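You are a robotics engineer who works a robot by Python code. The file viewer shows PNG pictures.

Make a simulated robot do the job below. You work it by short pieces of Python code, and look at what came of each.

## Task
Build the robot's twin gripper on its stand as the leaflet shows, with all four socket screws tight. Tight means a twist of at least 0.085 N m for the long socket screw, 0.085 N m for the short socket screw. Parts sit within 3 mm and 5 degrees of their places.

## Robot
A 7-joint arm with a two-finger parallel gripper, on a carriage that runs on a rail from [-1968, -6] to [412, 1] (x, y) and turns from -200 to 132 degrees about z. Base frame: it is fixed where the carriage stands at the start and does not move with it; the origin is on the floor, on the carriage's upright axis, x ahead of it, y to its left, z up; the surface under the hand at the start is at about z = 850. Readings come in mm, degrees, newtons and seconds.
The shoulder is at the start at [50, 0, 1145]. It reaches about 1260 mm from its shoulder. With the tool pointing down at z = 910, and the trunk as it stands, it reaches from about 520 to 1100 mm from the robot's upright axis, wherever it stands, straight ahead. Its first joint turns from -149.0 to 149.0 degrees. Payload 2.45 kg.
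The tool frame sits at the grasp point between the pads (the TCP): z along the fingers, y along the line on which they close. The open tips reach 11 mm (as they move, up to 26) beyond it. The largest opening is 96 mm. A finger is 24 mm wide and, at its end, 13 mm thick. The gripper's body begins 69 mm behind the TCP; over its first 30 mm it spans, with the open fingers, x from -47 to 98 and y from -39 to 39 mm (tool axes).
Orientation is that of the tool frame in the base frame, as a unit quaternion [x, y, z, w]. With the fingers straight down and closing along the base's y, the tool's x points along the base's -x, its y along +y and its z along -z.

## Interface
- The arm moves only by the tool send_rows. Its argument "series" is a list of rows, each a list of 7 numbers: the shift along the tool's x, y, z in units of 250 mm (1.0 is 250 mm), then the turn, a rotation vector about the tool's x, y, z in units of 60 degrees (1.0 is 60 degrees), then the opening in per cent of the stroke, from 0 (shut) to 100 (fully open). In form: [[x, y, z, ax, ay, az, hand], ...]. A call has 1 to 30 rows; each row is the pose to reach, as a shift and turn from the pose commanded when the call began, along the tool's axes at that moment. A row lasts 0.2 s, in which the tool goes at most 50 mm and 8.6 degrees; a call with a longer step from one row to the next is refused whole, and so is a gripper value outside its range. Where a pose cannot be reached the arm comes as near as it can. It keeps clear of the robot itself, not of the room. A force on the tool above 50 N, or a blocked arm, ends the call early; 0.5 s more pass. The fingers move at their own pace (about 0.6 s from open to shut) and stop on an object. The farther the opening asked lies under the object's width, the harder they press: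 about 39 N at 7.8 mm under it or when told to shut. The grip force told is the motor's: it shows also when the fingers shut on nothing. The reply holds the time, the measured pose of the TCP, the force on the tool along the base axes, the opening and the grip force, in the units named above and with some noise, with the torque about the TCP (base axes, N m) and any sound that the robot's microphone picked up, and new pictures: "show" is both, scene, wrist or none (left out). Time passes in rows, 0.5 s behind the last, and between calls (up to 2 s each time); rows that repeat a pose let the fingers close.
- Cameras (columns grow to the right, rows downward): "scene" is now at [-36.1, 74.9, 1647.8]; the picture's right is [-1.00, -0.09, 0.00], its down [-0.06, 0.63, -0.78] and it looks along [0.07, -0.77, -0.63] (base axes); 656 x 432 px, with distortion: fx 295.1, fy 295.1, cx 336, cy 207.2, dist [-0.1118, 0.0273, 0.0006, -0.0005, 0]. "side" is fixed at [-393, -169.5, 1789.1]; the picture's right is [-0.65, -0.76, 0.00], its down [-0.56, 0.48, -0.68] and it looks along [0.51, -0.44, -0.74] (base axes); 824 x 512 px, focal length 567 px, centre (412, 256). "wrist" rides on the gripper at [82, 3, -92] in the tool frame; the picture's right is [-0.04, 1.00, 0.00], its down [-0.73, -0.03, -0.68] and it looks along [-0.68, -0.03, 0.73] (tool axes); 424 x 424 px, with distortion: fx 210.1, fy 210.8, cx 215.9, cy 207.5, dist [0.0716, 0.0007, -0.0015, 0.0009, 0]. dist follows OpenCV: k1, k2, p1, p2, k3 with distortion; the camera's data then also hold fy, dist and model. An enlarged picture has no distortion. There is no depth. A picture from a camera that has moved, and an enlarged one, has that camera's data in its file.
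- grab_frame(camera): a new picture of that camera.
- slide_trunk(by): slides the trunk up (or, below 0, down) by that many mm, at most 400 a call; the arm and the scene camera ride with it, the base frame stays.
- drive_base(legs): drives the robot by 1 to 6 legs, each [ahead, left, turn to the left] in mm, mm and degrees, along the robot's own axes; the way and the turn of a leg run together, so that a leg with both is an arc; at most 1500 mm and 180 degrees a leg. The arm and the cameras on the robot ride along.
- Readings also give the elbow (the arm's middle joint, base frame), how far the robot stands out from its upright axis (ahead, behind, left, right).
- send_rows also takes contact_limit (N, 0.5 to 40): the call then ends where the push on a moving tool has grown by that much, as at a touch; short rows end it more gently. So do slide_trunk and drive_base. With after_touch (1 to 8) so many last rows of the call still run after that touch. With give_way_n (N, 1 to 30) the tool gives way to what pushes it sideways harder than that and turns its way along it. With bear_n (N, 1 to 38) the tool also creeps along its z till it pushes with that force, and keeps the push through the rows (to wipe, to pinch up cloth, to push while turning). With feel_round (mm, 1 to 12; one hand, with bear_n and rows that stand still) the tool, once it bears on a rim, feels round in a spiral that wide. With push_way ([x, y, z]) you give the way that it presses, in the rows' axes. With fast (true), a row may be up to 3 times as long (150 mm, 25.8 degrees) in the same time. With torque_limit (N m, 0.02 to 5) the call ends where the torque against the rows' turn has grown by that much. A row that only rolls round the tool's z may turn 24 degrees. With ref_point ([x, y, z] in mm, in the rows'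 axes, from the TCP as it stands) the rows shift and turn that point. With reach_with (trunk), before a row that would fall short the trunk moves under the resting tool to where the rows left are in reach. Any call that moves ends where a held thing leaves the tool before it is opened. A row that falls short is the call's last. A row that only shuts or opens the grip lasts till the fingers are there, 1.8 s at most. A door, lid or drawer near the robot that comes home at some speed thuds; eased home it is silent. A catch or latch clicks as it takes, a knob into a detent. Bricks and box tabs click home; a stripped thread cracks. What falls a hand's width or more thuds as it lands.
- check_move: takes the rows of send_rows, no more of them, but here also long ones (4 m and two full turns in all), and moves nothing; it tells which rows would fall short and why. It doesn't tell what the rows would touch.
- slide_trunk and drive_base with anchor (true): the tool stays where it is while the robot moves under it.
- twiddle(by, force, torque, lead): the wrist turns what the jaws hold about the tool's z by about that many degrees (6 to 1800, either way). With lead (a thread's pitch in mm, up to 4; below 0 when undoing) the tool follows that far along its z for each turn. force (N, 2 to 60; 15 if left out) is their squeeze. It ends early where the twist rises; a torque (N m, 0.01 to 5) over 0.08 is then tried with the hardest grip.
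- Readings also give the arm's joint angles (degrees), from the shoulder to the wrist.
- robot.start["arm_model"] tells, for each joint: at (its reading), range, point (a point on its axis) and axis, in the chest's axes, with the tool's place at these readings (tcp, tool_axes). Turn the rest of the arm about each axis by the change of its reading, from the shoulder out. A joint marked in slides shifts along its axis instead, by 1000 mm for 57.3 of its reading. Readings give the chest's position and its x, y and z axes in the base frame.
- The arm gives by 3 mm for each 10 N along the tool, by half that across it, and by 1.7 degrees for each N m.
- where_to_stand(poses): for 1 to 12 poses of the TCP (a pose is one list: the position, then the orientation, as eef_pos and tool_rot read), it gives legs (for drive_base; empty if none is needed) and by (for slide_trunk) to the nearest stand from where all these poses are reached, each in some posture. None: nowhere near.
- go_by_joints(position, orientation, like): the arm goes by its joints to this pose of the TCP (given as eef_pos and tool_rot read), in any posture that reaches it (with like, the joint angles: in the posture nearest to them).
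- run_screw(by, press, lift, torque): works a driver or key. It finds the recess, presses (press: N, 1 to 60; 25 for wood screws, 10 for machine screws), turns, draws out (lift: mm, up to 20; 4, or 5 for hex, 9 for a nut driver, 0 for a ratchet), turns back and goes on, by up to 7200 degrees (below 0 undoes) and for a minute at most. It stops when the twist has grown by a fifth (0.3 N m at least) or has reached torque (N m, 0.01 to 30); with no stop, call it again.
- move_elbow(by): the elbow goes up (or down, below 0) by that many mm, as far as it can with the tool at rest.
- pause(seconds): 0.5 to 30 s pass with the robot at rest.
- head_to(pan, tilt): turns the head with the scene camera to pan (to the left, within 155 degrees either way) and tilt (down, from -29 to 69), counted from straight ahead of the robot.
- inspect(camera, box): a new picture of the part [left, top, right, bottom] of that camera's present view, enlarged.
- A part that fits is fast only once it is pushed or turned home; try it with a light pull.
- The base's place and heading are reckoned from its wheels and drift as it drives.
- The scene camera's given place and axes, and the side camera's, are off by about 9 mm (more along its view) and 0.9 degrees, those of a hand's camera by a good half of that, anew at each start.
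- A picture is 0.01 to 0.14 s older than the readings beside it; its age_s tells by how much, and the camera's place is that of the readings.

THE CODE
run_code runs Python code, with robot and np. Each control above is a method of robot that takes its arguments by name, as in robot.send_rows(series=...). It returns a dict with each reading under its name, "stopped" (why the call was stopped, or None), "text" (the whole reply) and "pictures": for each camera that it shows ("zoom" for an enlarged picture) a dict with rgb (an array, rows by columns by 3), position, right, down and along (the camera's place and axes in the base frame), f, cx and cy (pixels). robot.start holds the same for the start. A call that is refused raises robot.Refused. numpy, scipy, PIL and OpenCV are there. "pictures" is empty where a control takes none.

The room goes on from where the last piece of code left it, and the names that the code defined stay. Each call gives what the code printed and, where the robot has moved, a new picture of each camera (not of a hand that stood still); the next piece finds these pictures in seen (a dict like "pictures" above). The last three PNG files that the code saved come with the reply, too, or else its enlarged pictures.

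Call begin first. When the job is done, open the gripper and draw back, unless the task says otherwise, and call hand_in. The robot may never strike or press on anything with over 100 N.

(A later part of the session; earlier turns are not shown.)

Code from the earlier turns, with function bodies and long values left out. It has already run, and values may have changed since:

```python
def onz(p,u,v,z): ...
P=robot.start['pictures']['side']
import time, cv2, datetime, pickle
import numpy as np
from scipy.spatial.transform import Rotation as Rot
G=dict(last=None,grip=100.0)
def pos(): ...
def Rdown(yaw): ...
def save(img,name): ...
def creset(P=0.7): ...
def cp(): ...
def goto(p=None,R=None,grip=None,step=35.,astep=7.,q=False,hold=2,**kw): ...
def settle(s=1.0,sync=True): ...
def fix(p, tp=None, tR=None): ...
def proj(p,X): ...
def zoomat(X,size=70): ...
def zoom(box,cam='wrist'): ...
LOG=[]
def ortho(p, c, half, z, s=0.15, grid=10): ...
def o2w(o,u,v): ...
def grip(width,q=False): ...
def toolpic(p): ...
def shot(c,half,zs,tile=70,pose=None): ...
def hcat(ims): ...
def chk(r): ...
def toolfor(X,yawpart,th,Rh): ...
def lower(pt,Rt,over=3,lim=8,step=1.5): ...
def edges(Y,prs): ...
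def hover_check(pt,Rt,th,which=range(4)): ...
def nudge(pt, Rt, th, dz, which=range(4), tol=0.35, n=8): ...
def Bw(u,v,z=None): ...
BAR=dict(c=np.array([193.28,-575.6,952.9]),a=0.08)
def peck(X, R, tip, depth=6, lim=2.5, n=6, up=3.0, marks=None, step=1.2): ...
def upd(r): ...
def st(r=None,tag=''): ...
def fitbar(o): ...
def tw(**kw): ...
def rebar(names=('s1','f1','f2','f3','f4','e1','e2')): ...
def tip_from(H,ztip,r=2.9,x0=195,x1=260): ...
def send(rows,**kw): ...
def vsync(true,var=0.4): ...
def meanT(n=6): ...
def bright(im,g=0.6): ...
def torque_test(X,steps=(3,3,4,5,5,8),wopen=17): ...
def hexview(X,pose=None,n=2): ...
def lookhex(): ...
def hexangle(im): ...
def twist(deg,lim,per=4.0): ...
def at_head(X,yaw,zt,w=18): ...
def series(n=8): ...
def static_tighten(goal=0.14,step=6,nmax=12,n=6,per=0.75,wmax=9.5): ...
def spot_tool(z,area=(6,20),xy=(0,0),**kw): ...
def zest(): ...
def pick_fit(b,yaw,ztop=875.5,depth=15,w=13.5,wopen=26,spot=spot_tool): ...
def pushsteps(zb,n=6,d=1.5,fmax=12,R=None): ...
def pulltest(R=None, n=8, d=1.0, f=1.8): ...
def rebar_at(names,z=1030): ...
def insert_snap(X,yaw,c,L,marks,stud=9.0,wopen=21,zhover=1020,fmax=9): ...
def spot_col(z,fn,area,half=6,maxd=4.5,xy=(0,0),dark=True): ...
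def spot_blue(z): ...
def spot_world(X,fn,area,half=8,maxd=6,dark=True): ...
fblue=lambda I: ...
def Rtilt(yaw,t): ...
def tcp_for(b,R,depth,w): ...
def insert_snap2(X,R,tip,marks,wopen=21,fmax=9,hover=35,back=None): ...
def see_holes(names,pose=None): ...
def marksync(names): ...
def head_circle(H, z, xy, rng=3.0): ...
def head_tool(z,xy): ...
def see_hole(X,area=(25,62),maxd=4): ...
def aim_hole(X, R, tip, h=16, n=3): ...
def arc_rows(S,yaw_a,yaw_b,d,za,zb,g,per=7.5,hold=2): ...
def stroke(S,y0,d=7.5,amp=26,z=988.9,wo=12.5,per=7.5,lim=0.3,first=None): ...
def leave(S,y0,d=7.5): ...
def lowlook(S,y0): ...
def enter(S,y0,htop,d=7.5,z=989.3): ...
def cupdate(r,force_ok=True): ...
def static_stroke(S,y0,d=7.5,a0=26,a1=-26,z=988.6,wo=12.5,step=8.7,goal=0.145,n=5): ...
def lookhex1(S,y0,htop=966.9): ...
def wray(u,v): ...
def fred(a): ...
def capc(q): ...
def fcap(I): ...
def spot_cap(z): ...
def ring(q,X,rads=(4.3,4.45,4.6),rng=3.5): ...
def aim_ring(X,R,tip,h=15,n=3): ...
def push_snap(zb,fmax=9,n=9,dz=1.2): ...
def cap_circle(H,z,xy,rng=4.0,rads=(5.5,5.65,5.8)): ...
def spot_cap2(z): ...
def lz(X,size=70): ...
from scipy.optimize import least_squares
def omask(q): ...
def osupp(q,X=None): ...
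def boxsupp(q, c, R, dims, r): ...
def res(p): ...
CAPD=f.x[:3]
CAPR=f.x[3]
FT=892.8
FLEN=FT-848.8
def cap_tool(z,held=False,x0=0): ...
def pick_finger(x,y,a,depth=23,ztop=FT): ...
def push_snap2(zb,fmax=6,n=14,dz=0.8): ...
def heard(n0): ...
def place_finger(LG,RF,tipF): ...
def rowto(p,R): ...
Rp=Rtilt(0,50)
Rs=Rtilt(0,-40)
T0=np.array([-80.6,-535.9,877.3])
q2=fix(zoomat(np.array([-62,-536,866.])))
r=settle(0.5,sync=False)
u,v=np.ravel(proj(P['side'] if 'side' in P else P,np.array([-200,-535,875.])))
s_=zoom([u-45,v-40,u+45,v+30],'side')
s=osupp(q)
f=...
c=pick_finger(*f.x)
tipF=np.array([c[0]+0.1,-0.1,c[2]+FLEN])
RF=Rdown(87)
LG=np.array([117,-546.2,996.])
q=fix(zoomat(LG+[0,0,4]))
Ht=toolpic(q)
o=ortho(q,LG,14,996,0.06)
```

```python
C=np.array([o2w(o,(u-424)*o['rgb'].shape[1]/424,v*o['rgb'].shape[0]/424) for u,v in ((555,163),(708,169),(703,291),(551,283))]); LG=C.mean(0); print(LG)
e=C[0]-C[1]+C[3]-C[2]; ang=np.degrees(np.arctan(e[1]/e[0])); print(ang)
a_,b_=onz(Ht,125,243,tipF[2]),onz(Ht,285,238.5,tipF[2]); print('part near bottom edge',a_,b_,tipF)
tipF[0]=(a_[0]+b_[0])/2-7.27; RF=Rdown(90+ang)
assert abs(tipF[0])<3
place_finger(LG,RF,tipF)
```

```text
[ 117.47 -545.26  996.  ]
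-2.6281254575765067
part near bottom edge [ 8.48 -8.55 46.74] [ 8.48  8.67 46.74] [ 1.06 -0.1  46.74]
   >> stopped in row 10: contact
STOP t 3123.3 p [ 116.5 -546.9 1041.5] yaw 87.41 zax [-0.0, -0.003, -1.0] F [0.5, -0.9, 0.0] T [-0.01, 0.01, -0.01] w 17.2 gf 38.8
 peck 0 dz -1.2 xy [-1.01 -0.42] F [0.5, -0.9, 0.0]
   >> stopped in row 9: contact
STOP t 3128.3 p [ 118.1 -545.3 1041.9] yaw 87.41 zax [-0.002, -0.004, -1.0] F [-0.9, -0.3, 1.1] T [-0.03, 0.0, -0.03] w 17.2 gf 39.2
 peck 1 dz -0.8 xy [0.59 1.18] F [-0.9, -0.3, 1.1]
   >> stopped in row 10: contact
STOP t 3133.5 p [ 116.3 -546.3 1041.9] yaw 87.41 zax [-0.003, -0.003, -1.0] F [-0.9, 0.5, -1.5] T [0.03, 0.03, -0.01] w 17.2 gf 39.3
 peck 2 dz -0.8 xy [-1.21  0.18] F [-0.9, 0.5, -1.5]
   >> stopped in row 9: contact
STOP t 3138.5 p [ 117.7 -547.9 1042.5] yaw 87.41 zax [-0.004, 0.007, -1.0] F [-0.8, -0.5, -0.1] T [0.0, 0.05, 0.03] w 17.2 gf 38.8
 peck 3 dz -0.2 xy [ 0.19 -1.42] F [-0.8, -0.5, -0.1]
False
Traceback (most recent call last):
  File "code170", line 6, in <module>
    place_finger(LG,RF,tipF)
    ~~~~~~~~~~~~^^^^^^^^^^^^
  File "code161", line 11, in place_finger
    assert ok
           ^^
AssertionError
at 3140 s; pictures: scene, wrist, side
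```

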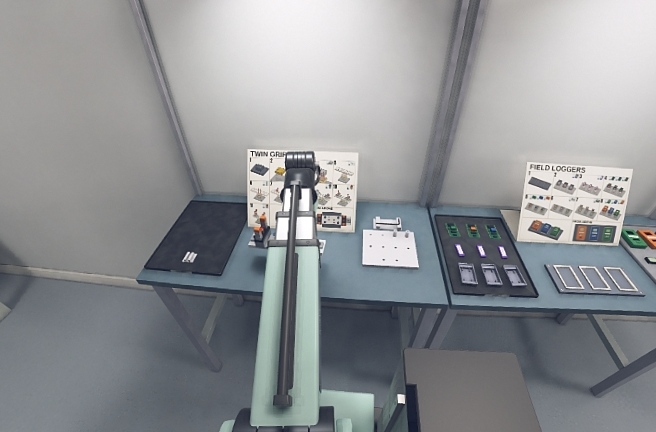

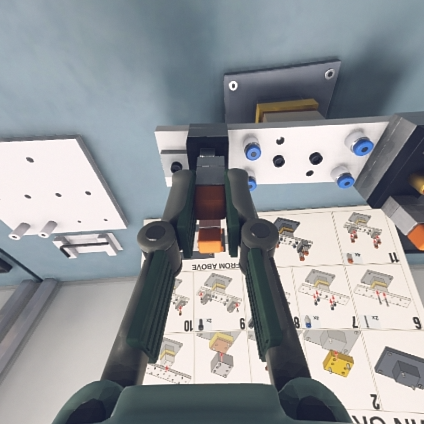

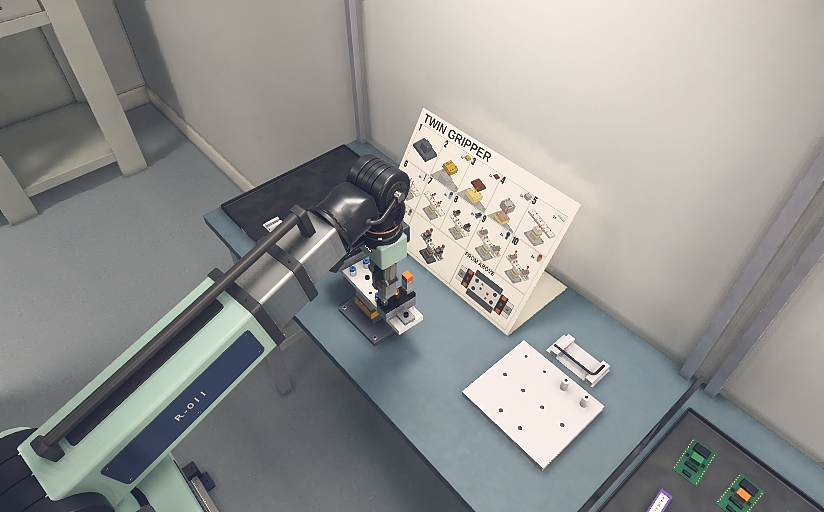

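```python
G['freeze']=False
Ls=[];ims=[]
for h in (30,26): 
    chk(goto(LG-RF.apply(tipF)+[0,0,h],RF,q=True,step=10)); settle(0.5)
for h in (28,25):
    chk(goto(LG-RF.apply(tipF)+[0,0,h],RF,q=True,step=10)); settle(0.5)
    q=fix(zoomat(LG+[0,0,4])); o=ortho(q,LG,14,996,0.06); print(pos()-cp(),q['tpe']-cp()); Ls.append(o); ims.append(cv2.resize(o['rgb'],(424,424)))
save(hcat([bright(q['rgb'],0.8)]+ims),'m')
```

```text
[ 0.79 -0.17 -0.78] [ 0.39 -0.08 -0.39]
[-0.24  1.01 -0.35] [-0.12  0.51 -0.17]
at 3146 s; pictures: scene, wrist, side, m.png
```

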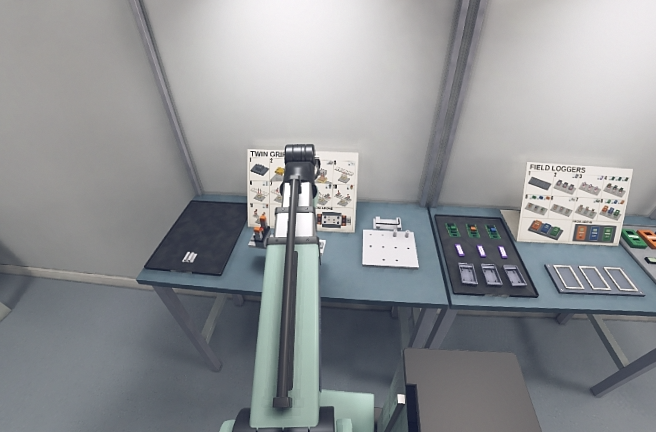

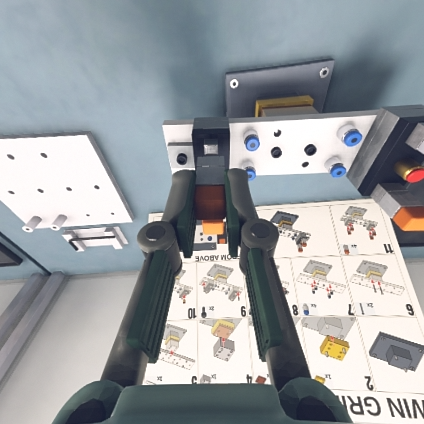

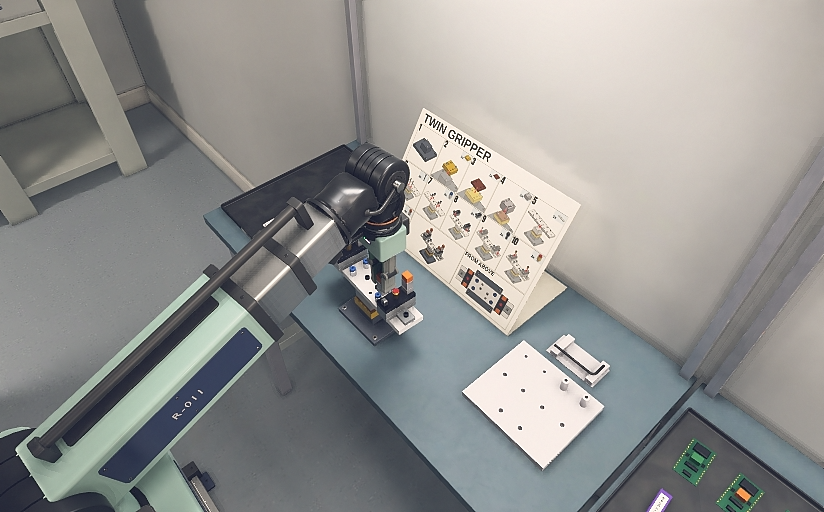

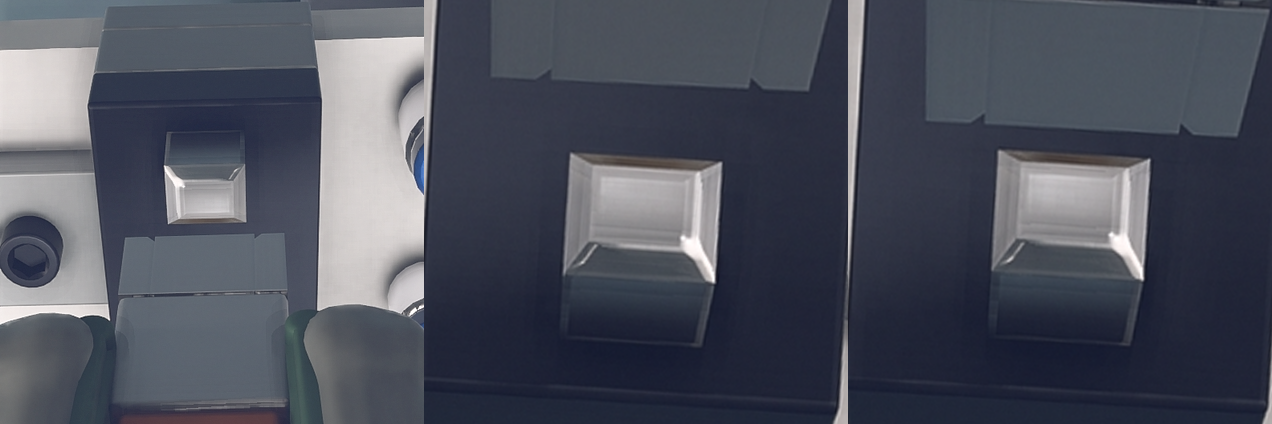

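```python
n_=Ls[0]['rgb'].shape[0]/424
C1=np.array([o2w(Ls[0],(u-424)*n_,v*n_) for u,v in ((570,153),(722,162),(715,283),(563,275))])
C2=np.array([o2w(Ls[1],(u-848)*n_,v*n_) for u,v in ((998,150),(1151,158),(1144,280),(991,272))])
print(C1.mean(0),C2.mean(0)); C=(C1+C2)/2; LG=C.mean(0)
e=C[0]-C[1]+C[3]-C[2]; ang=np.degrees(np.arctan(e[1]/e[0])); print(ang)
Ht=toolpic(q); print(onz(Ht,124,237.5,tipF[2]),onz(Ht,285,233.5,tipF[2]),tipF)
tipF[1]=0.05; RF=Rdown(90+ang)
place_finger(LG,RF,tipF)
```

```text
[ 117.06 -544.87  996.  ] [ 116.76 -545.09  996.  ]
-3.096589238430395
[ 8.41 -8.66 46.74] [ 8.35  8.67 46.74] [ 1.21 -0.1  46.74]
 peck 0 dz -5.3 xy [ 0.11 -0.82] F [1.1, 1.3, 0.3]
True
  cmd 5.8 meas 4.6 F [ 0.96 -0.63  0.21] T [-0.03, -0.04, 0.0] []
  cmd 6.6 meas 4.7 F [-0.05 -0.17 -0.43] T [0.04, -0.03, 0.0] []
  cmd 7.4 meas 7.7 F [ 0.33  0.32 -0.19] T [0.0, 0.0, -0.04] []
  cmd 8.2 meas 7.7 F [-0.23  0.49 -0.55] T [-0.04, 0.0, 0.03] []
  cmd 9.0 meas 8.3 F [ 0.13  0.07 -0.04] T [0.01, 0.01, 0.01] []
  cmd 9.8 meas 9.9 F [-0.15 -0.03 -0.32] T [0.02, -0.03, -0.02] []
   >> heard: snap
  cmd 10.6 meas 10.4 F [ 0.82 -1.62  1.73] T [-0.03, -0.02, -0.01] ['heard: snap']
['heard: snap']
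at 3168 s; pictures: scene, wrist, side, m.png
```

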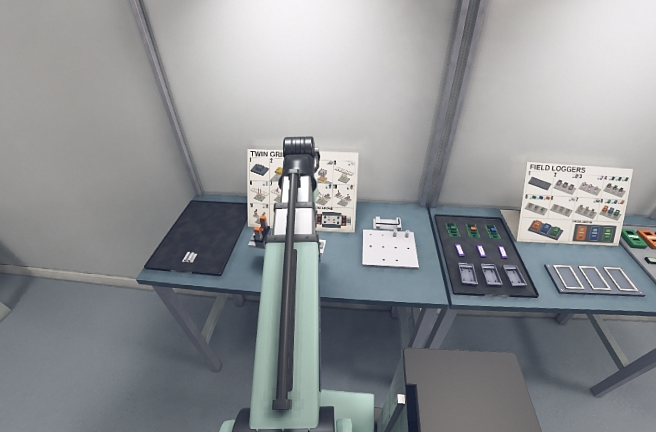

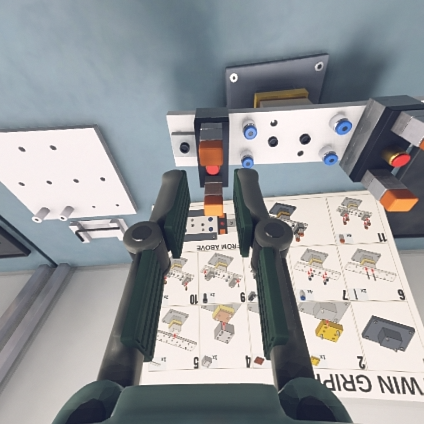

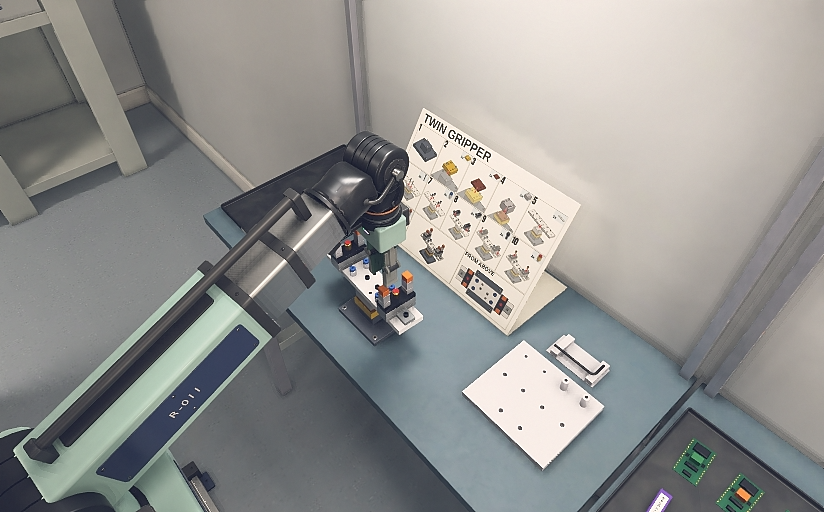

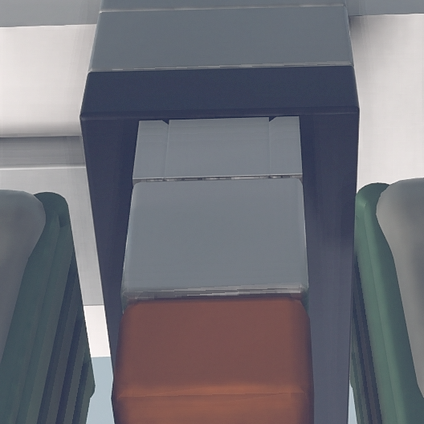

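```python
BAR['a']=-2.8; BAR['c'][:2]=[194,-574.4]
chk(goto([193,-560,1090],90,q=True,grip=80)); chk(goto([193,-575,1072],90,q=True)); settle()
o=see_holes(['f1','f2','f3','f4']); print({n:v[0] for n,v in o.items()})
q=shot(np.array([194,-530,860.]),62,(850,865)); oo=ortho(q,np.array([194,-535,860.]),62,858,0.15); save(oo['rgb'],'m')
```

```text
{'f1': array([ 152.3, -555.6,  952.9]), 'f2': array([ 236.08, -559.78,  952.9 ]), 'f3': array([ 150.72, -587.51,  952.9 ]), 'f4': array([ 234.49, -591.7 ,  952.9 ])}
at 3171 s; pictures: scene, wrist, side, m.png
```

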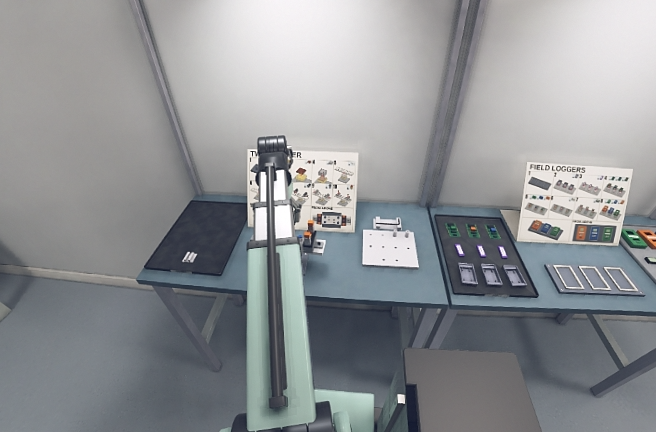

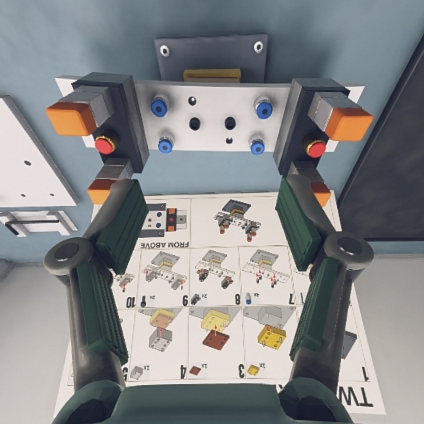

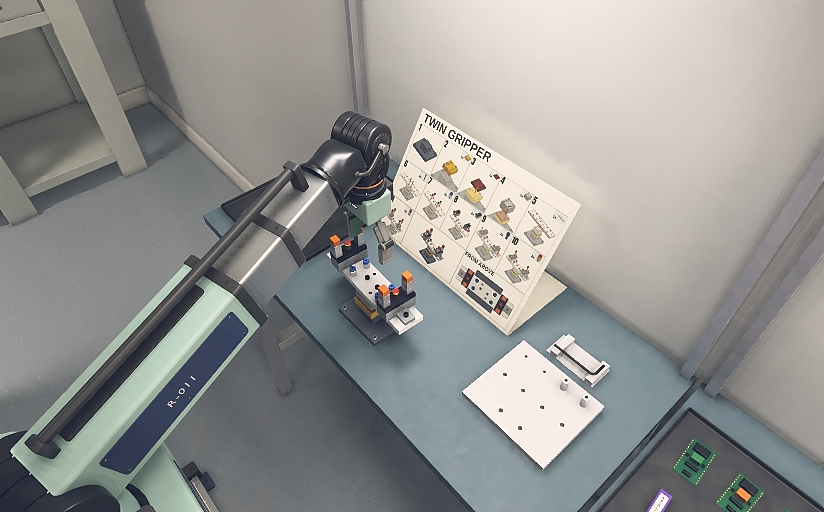

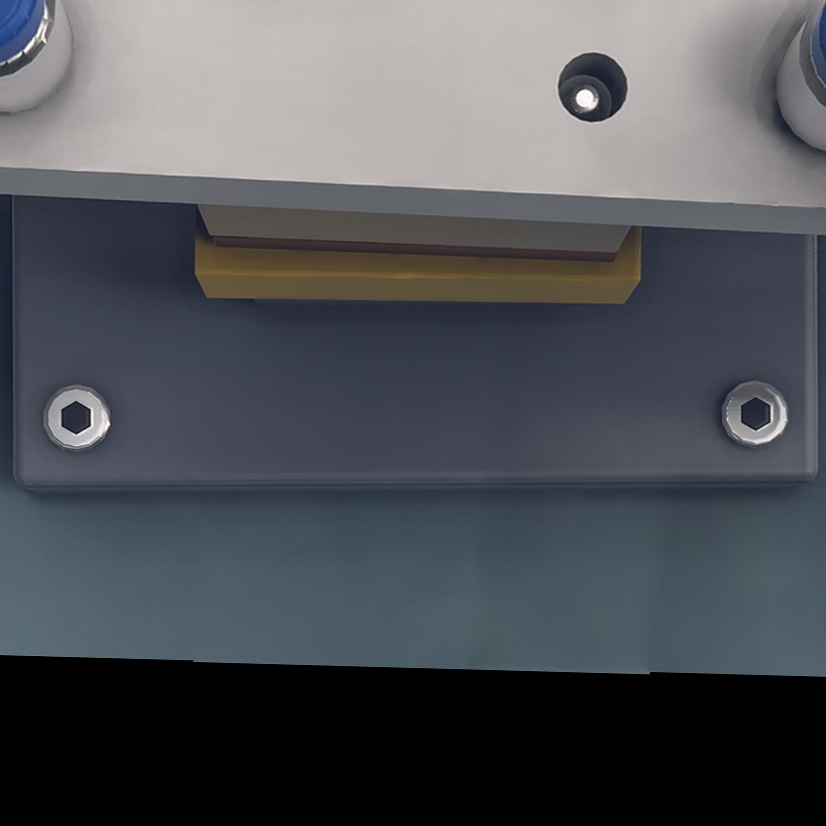

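```python
pose=rebar(('f1','f2','f3','f4')); print(BAR)
Re=Rtilt(0,-15); YT=-574.4+0.6
chk(goto([260,-574,1090],45,q=True)); chk(goto([345,-574,1075],Re,q=True,grip=78/.96)); chk(goto([345,YT,1000],Re,q=True,step=15)); settle(0.5)
chk(goto([320,YT,985],Re,q=True,step=5,contact_limit=3)); settle(0.5)
r=goto([317,YT,968],Re,step=3,contact_limit=3); settle(0.5)
q=fix(zoomat(np.array([312,-578,953.]),size=140)); save(q['rgb'],'m')
```

```text
locate n 2 cost 2.0 p [ 193.29 -576.35 1071.86] p-cmd [ 0.17 -1.1  -0.18] p-meas [-0.31  0.25 -0.24] dR [-0.13 -0.02 -0.05]
bar c [ 193.34 -574.03] ang -2.90 scale 0.9974
{'c': array([ 193.34, -574.03,  952.9 ]), 'a': np.float64(-2.899714241758045)}
 t 3183.0 p [ 317.9 -574.7  968.5] yaw -0.02 zax [-0.26, -0.002, -0.966] F [-0.5, 0.3, -0.6] T [0.0, 0.03, -0.02] w 77.8 gf 0.1
at 3184 s; pictures: scene, wrist, side, m.png
```

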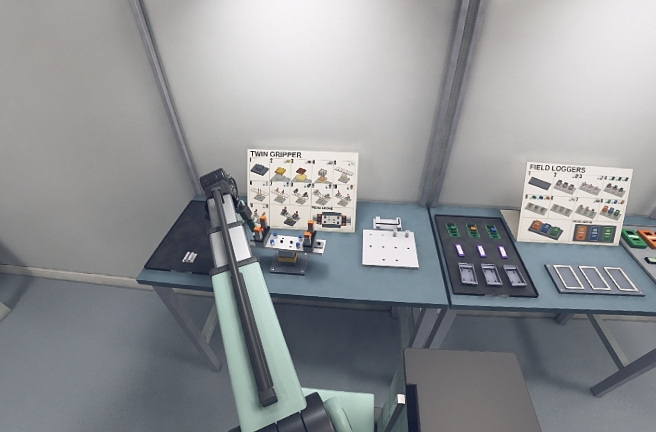

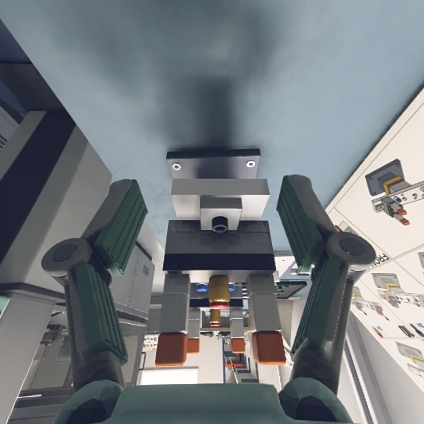

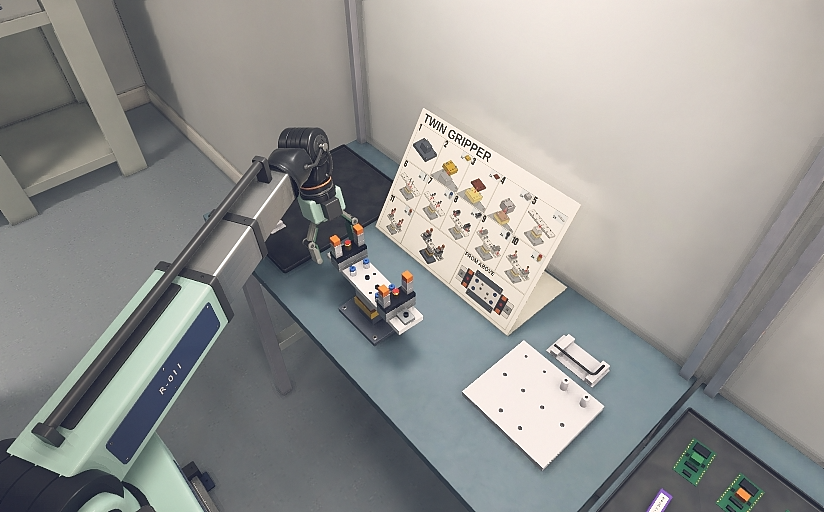

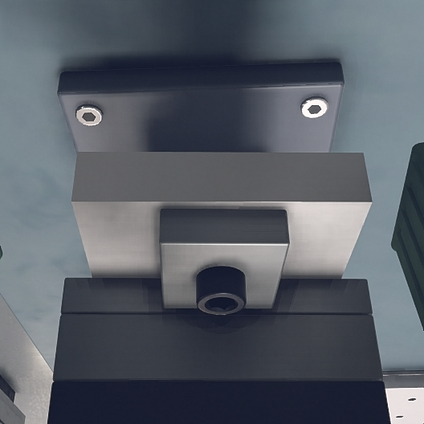

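```python
n0=len(LOG); G['freeze']=True
for w in (70,66.5,63,59.6,56.2):
    r=send([[0,0,0,0,0,0,w/.96]]*4); print(w,r['grip_width'],r['grasp_force'],r['mean force'],pos())
    if abs(r['mean force'][1])>5: break
send([[0,0,0,0,0,0,72/.96]]*4); G['freeze']=False
chk(goto(cp()+[28,0,25],Re,q=True,step=8)); chk(goto([345,-574,1075],Re,q=True)); chk(goto([260,-574,1090],45,q=True)); chk(goto([193,-575,1075],90,q=True,grip=80)); settle()
BAR['a']=-0.5; pose=rebar(('f1','f2','f3','f4')); print(heard(n0))
```

```text
70 69.7 0.0 [-0.13, 0.19, -0.02] [ 318.  -574.7  968.5]
66.5 66.0 0.1 [0.25, -0.02, 0.09] [ 317.9 -574.7  968.5]
63 63.2 0.0 [0.03, 0.06, 0.31] [ 317.9 -574.7  968.4]
59.6 60.0 0.1 [-0.13, 0.13, -0.09] [ 318.  -574.6  968.4]
56.2 56.1 0.7 [0.3, -0.36, -0.03] [ 318.1 -574.8  968.4]
locate n 2 cost 1.4 p [ 193.   -574.78 1074.86] p-cmd [-0.18  0.01 -0.05] p-meas [-0.8  -0.58  0.16] dR [ 0.02  0.05 -0.03]
bar c [ 193.42 -573.82] ang -0.43 scale 0.9961
[]
at 3199 s; pictures: scene, wrist, side, 3609_zoom.png, 3610_zoom.png, 3611_zoom.png
```

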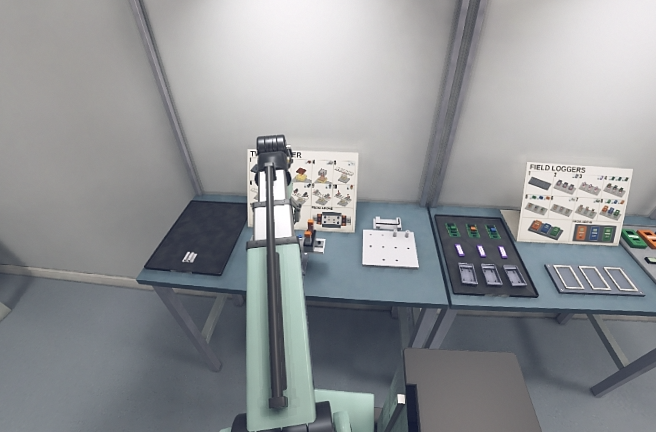

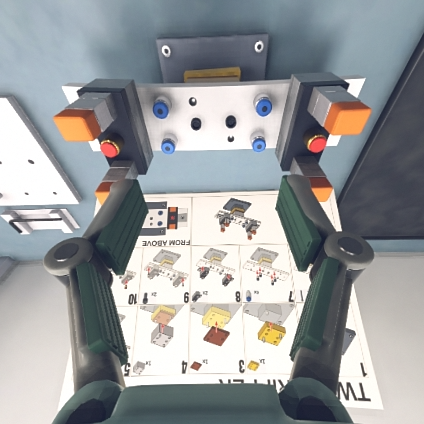

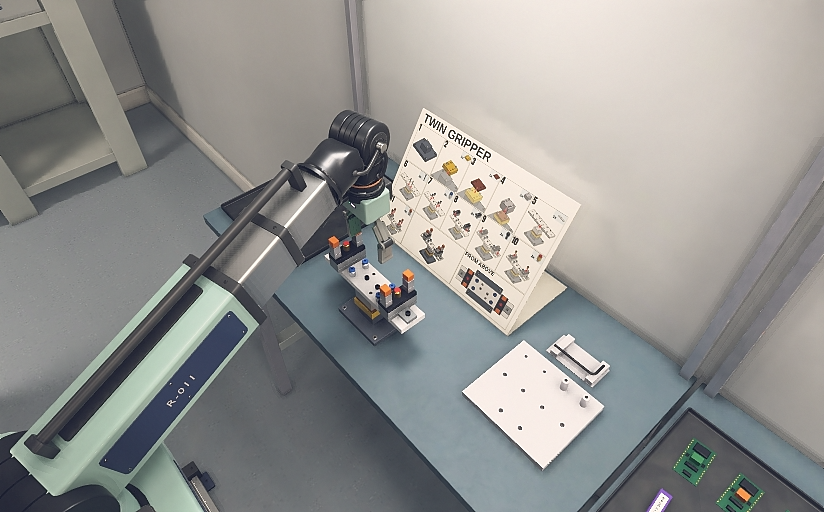

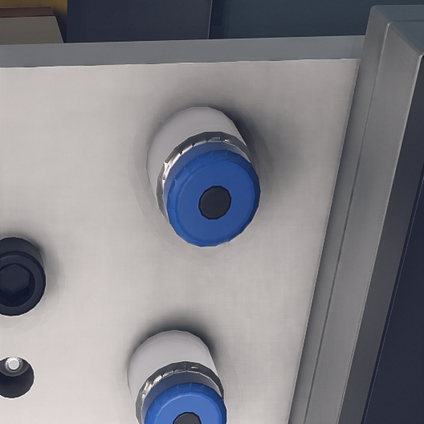

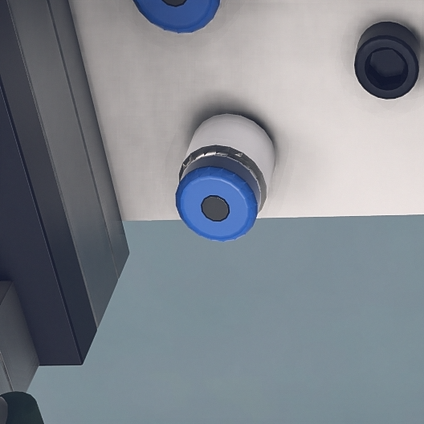

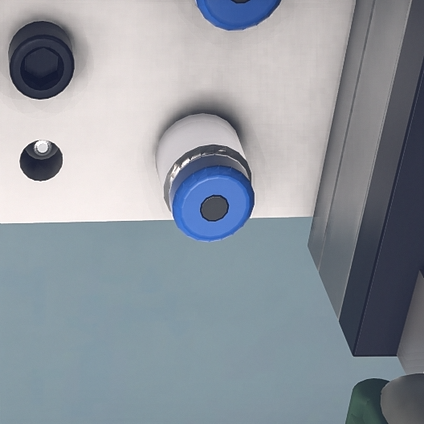

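```python
n0=len(LOG); Re=Rtilt(180,-15); YT=-574.8
chk(goto([125,-574,1090],135,q=True)); chk(goto([42,-574,1075],Re,q=True,grip=78/.96)); chk(goto([42,YT,1000],Re,q=True,step=15)); settle(0.5)
chk(goto([66,YT,985],Re,q=True,step=5,contact_limit=3)); settle(0.5)
r=chk(goto([69.5,YT,968],Re,step=3,contact_limit=3)); settle(0.5)
G['freeze']=True
for w in (66.5,63,59.6,56.2):
    r=send([[0,0,0,0,0,0,w/.96]]*4); print(w,r['grip_width'],r['grasp_force'],r['mean force'],pos())
    if abs(r['mean force'][1])>5: break
q=fix(zoomat(np.array([76,-574,953.]),size=140)); save(q['rgb'],'m')
send([[0,0,0,0,0,0,72/.96]]*4); G['freeze']=False
chk(goto(cp()+[-28,0,25],Re,q=True,step=8)); chk(goto([42,-574,1075],Re,q=True)); chk(goto([125,-574,1090],135,q=True)); chk(goto([193,-575,1075],90,q=True,grip=80)); settle()
BAR['a']=0; pose=rebar(('f1','f2','f3','f4')); print(heard(n0))
```

```text
t 3211.4 p [  68.8 -573.9  969.6] yaw 180.00 zax [0.262, 0.0, -0.965] F [0.4, -0.1, 0.5] T [-0.03, 0.01, -0.03] w 77.1 gf 0.0
66.5 65.9 0.1 [-0.01, 0.0, -0.06] [  68.9 -573.9  969.6]
63 63.2 0.1 [-0.06, 0.04, -0.09] [  68.9 -573.9  969.6]
59.6 59.1 0.2 [-0.21, -0.09, -0.03] [  68.9 -573.9  969.6]
56.2 56.3 0.7 [-0.02, 0.43, -0.09] [  68.8 -573.6  969.6]
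locate n 2 cost 1.4 p [ 193.33 -575.49 1074.84] p-cmd [ 0.06 -0.51 -0.  ] p-meas [-0.57 -0.49  0.34] dR [ 0.02  0.03 -0.08]
bar c [ 193.5 -573.8] ang 0.05 scale 0.9959
[]
at 3227 s; pictures: scene, wrist, side, m.png
```

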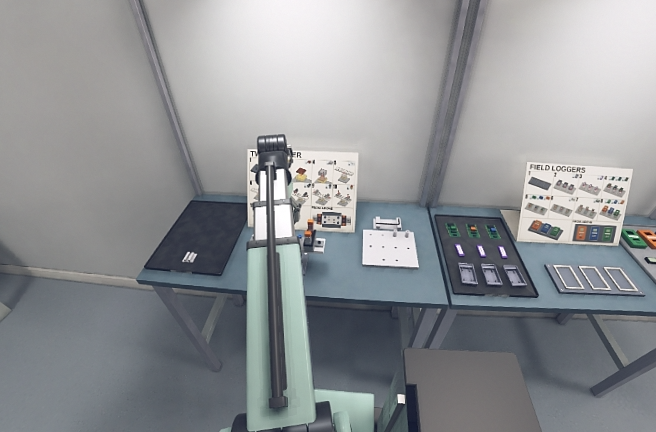

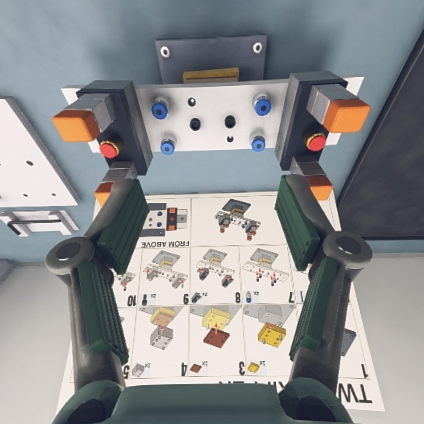

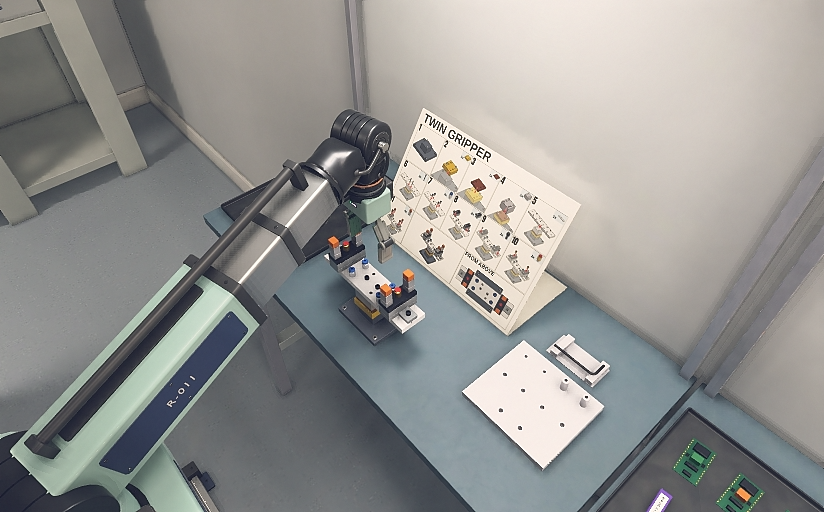

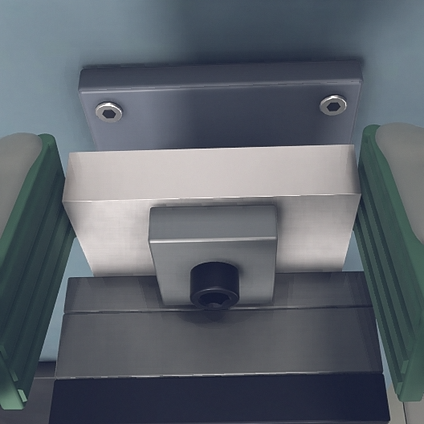

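```python
SC_=np.array([193.95,-574.42,0]); RS=Rot.from_euler('z',0.27,degrees=True)
for su in (1,-1):
    chk(goto([193.95+su*78,-600,1100],90,q=True,grip=90)); settle()
    for sv in (1,-1):
        X=SC_+RS.apply([su*78,sv*25.7,1031.0]); q=fix(zoomat(X-[0,0,6],size=80)); s=osupp(q,X)
        f=least_squares(lambda p:boxsupp(q,np.r_[p[:2],1031.0],Rot.from_euler('z',p[2],degrees=True),CAPD,CAPR)-s,[X[0],X[1],0],loss='soft_l1')
        print(su,sv,'off',np.round(f.x[:2]-X[:2],1),'ang %.1f'%f.x[2],'res %.1f'%np.std(f.fun))
    X=SC_+RS.apply([su*78,0,1004.6]); print('  silencer off',(cap_circle(fix(zoomat(X)),1004.6,X[:2])-X)[:2])
chk(goto([40,-574,1090],135,q=True)); chk(goto([-10,-574,1040],180,q=True)); chk(goto([0,-574,925],Rtilt(180,-35),q=True)); settle()
a=fix(zoomat(np.array([165,-574,915.]),size=110)); b=fix(zoomat(np.array([110,-574,990.]),size=150))
save(hcat([cv2.rotate(bright(i['rgb'],0.75).astype(np.uint8),cv2.ROTATE_180) for i in (a,b)]),'m')
```

```text
(cmd/meas differ [-2.45 -1.7   0.7 ] [-2.45 -1.7   0.7 ] )
1 1 off [-0.1  0.1] ang -1.2 res 1.3
1 -1 off [-1.  -0.3] ang -0.7 res 1.5
  silencer off [-0.48  0.  ]
  (cmd/meas differ [ 3.55  0.1  -2.  ] [ 3.55 -0.1  -2.2 ] )
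!! off target [-3.55  0.1   2.2 ]
-1 1 off [0.5 0.2] ang 0.3 res 1.4
-1 -1 off [-0.  -0.4] ang 0.1 res 1.2
  silencer off [ 0.24 -0.54]
  (cmd/meas differ [-2.3  2.2  1.2] [-2.4  2.2  1.1] )
at 3244 s; pictures: scene, wrist, side, m.png
```

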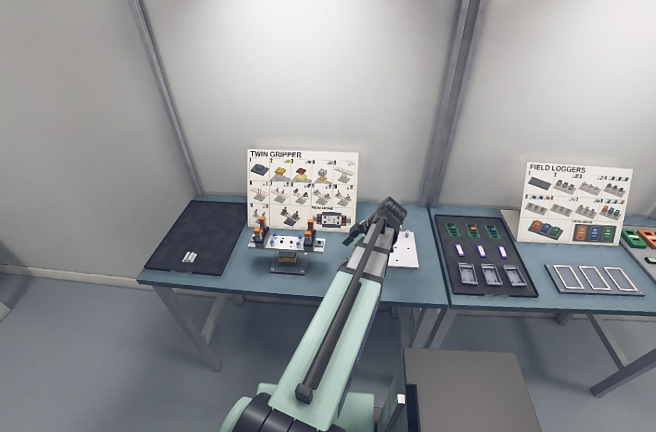

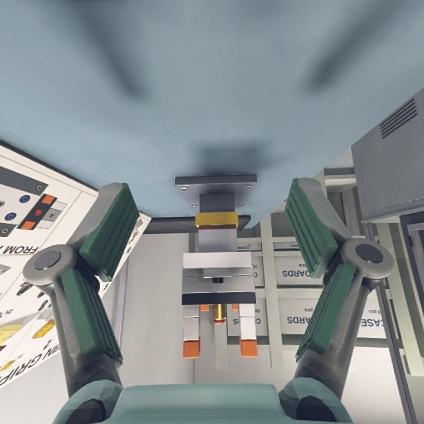

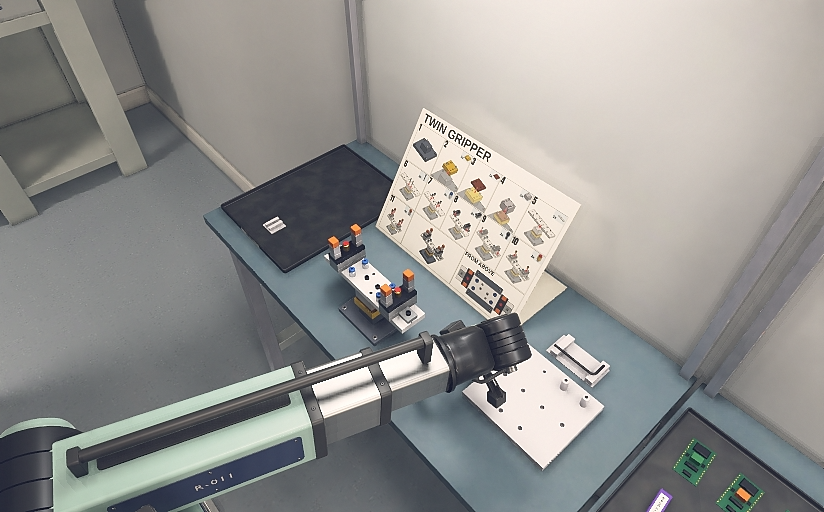

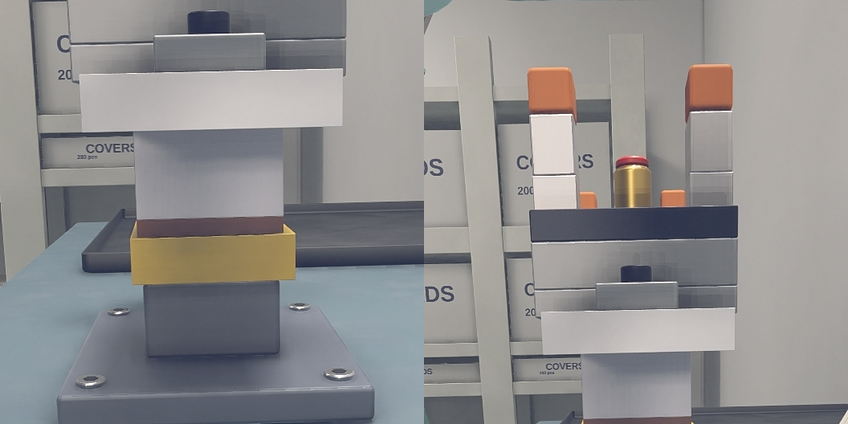

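```python
chk(goto([-40,-574,1000],Rtilt(180,-20),q=True)); chk(goto([-80,-540,1100],150,q=True,grip=100)); chk(goto([-330,-420,1120],90,q=True)); settle()
now=robot.grab_frame(camera='side')['pictures']['side']['rgb']; st0=(P['side'] if 'side' in P else P)['rgb']
save(np.vstack([st0[90:512,180:700],now[90:512,180:700]]),'cmp')
z_=zoom([310,205,450,355],'side'); save(z_['rgb'],'fin')
print([(l['time'],l['text'][l['text'].find('heard'):][:20]) for l in LOG if 'heard' in l['text']][-5:], G['last']['grip_width'])
```

```text
(cmd/meas differ [3.3 0.6 0.3] [3.4 0.6 0.8] )
!! off target [-3.4 -0.6 -0.8]
   >> out of reach, approached as far as the arm can: row 9 (row 9: the arm would meet the robot's body; short by 20.0 mm and 4.0 degrees)
!! off target [-44.9  19.8   4.6]
[(2896.9, 'heard: snap'), (2901.6, 'heard: pop'), (2953.8, 'heard: snap'), (3004.6, 'heard: snap'), (3163.6, 'heard: snap')] 96.2
at 3253 s; pictures: scene, wrist, side, cmp.png, fin.png
```

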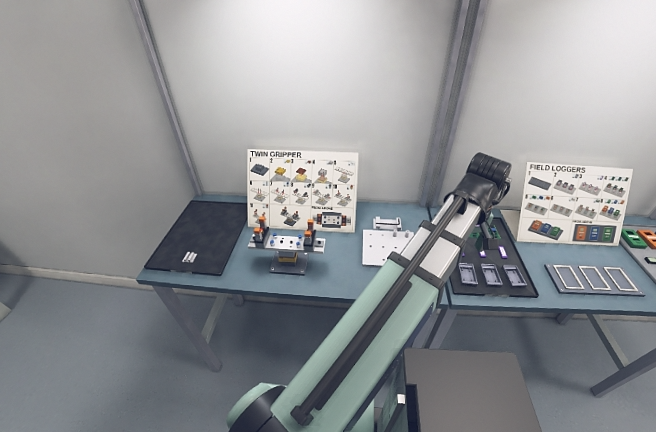

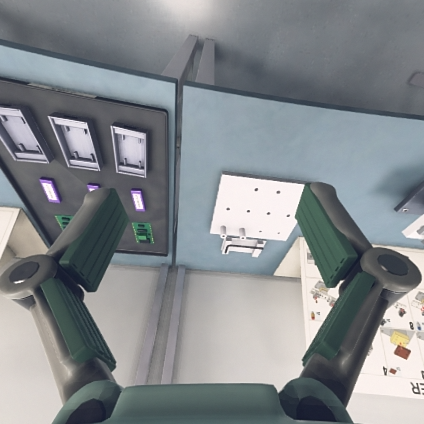

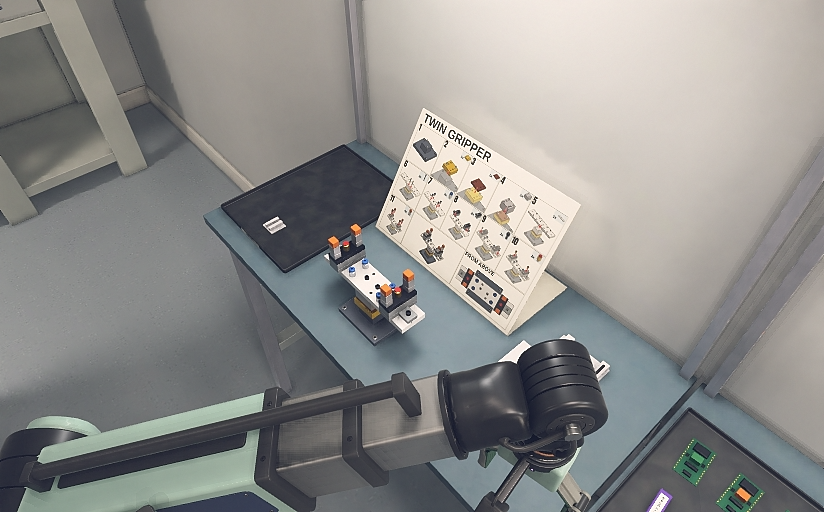

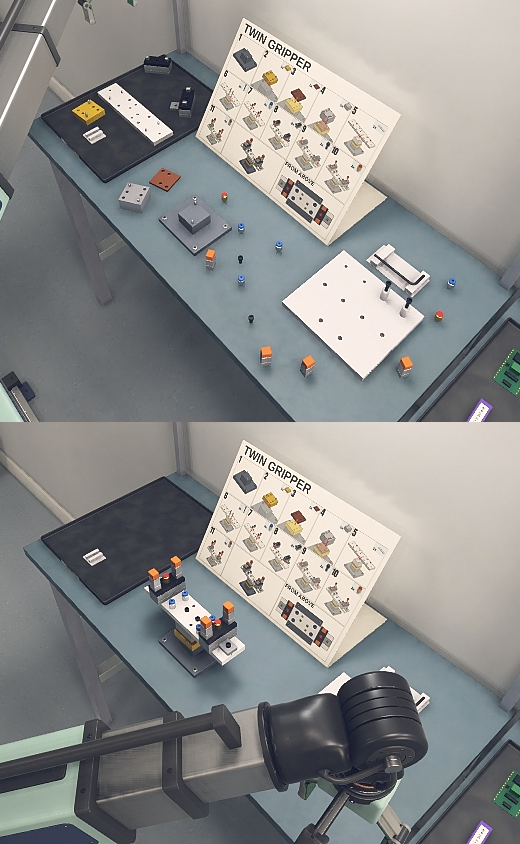

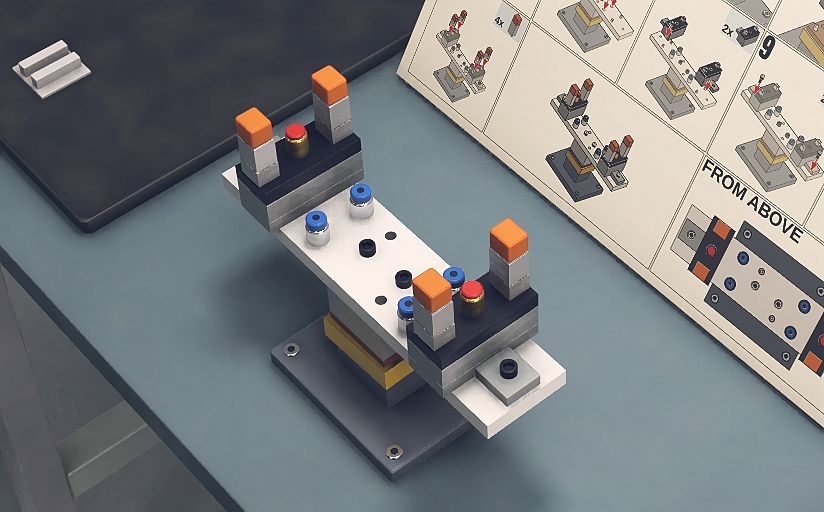

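```python
creset(); r=goto([-120,-560,1130],90,grip=100); r=settle(1.0); print(r['mean force'],r['grip_width'],r['stopped'])
```

```text
(cmd/meas differ [-1.4 -5.2 -1.1] [-1.2 -5.3 -1.1] )
 t 3255.0 p [-121.4 -565.2 1128.9] yaw 89.68 zax [0.0, 0.003, -1.0] F [0.6, -0.7, 0.1] T [0.0, -0.02, -0.02] w 96.2 gf 0.1
!! off target [1.2 5.3 1.1]
[0.02, 0.17, 0.2] 96.2 None
at 3258 s; pictures: scene, wrist, side
```

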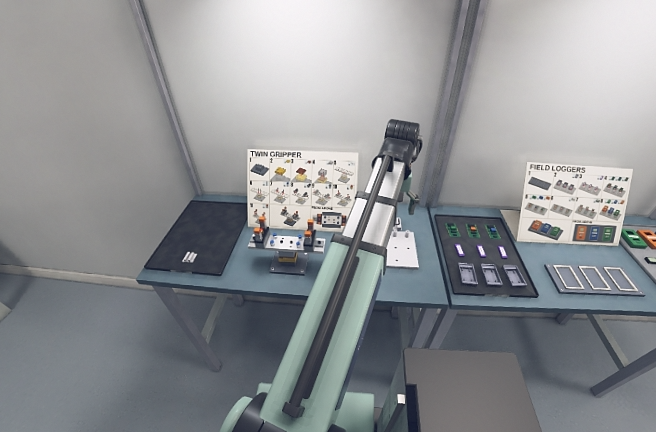

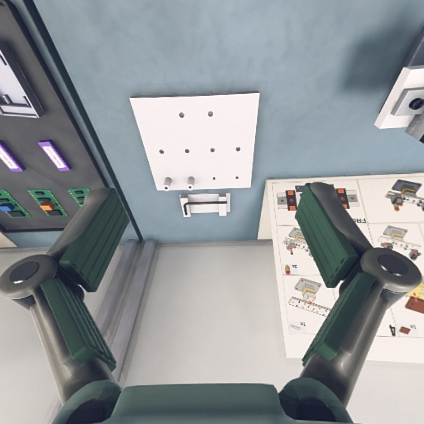

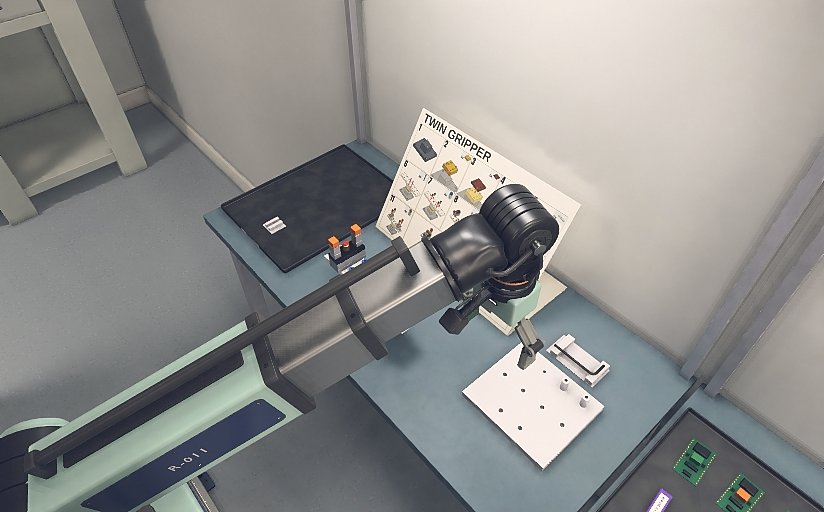

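Request:
hand_in()

```text
Handed in.
```

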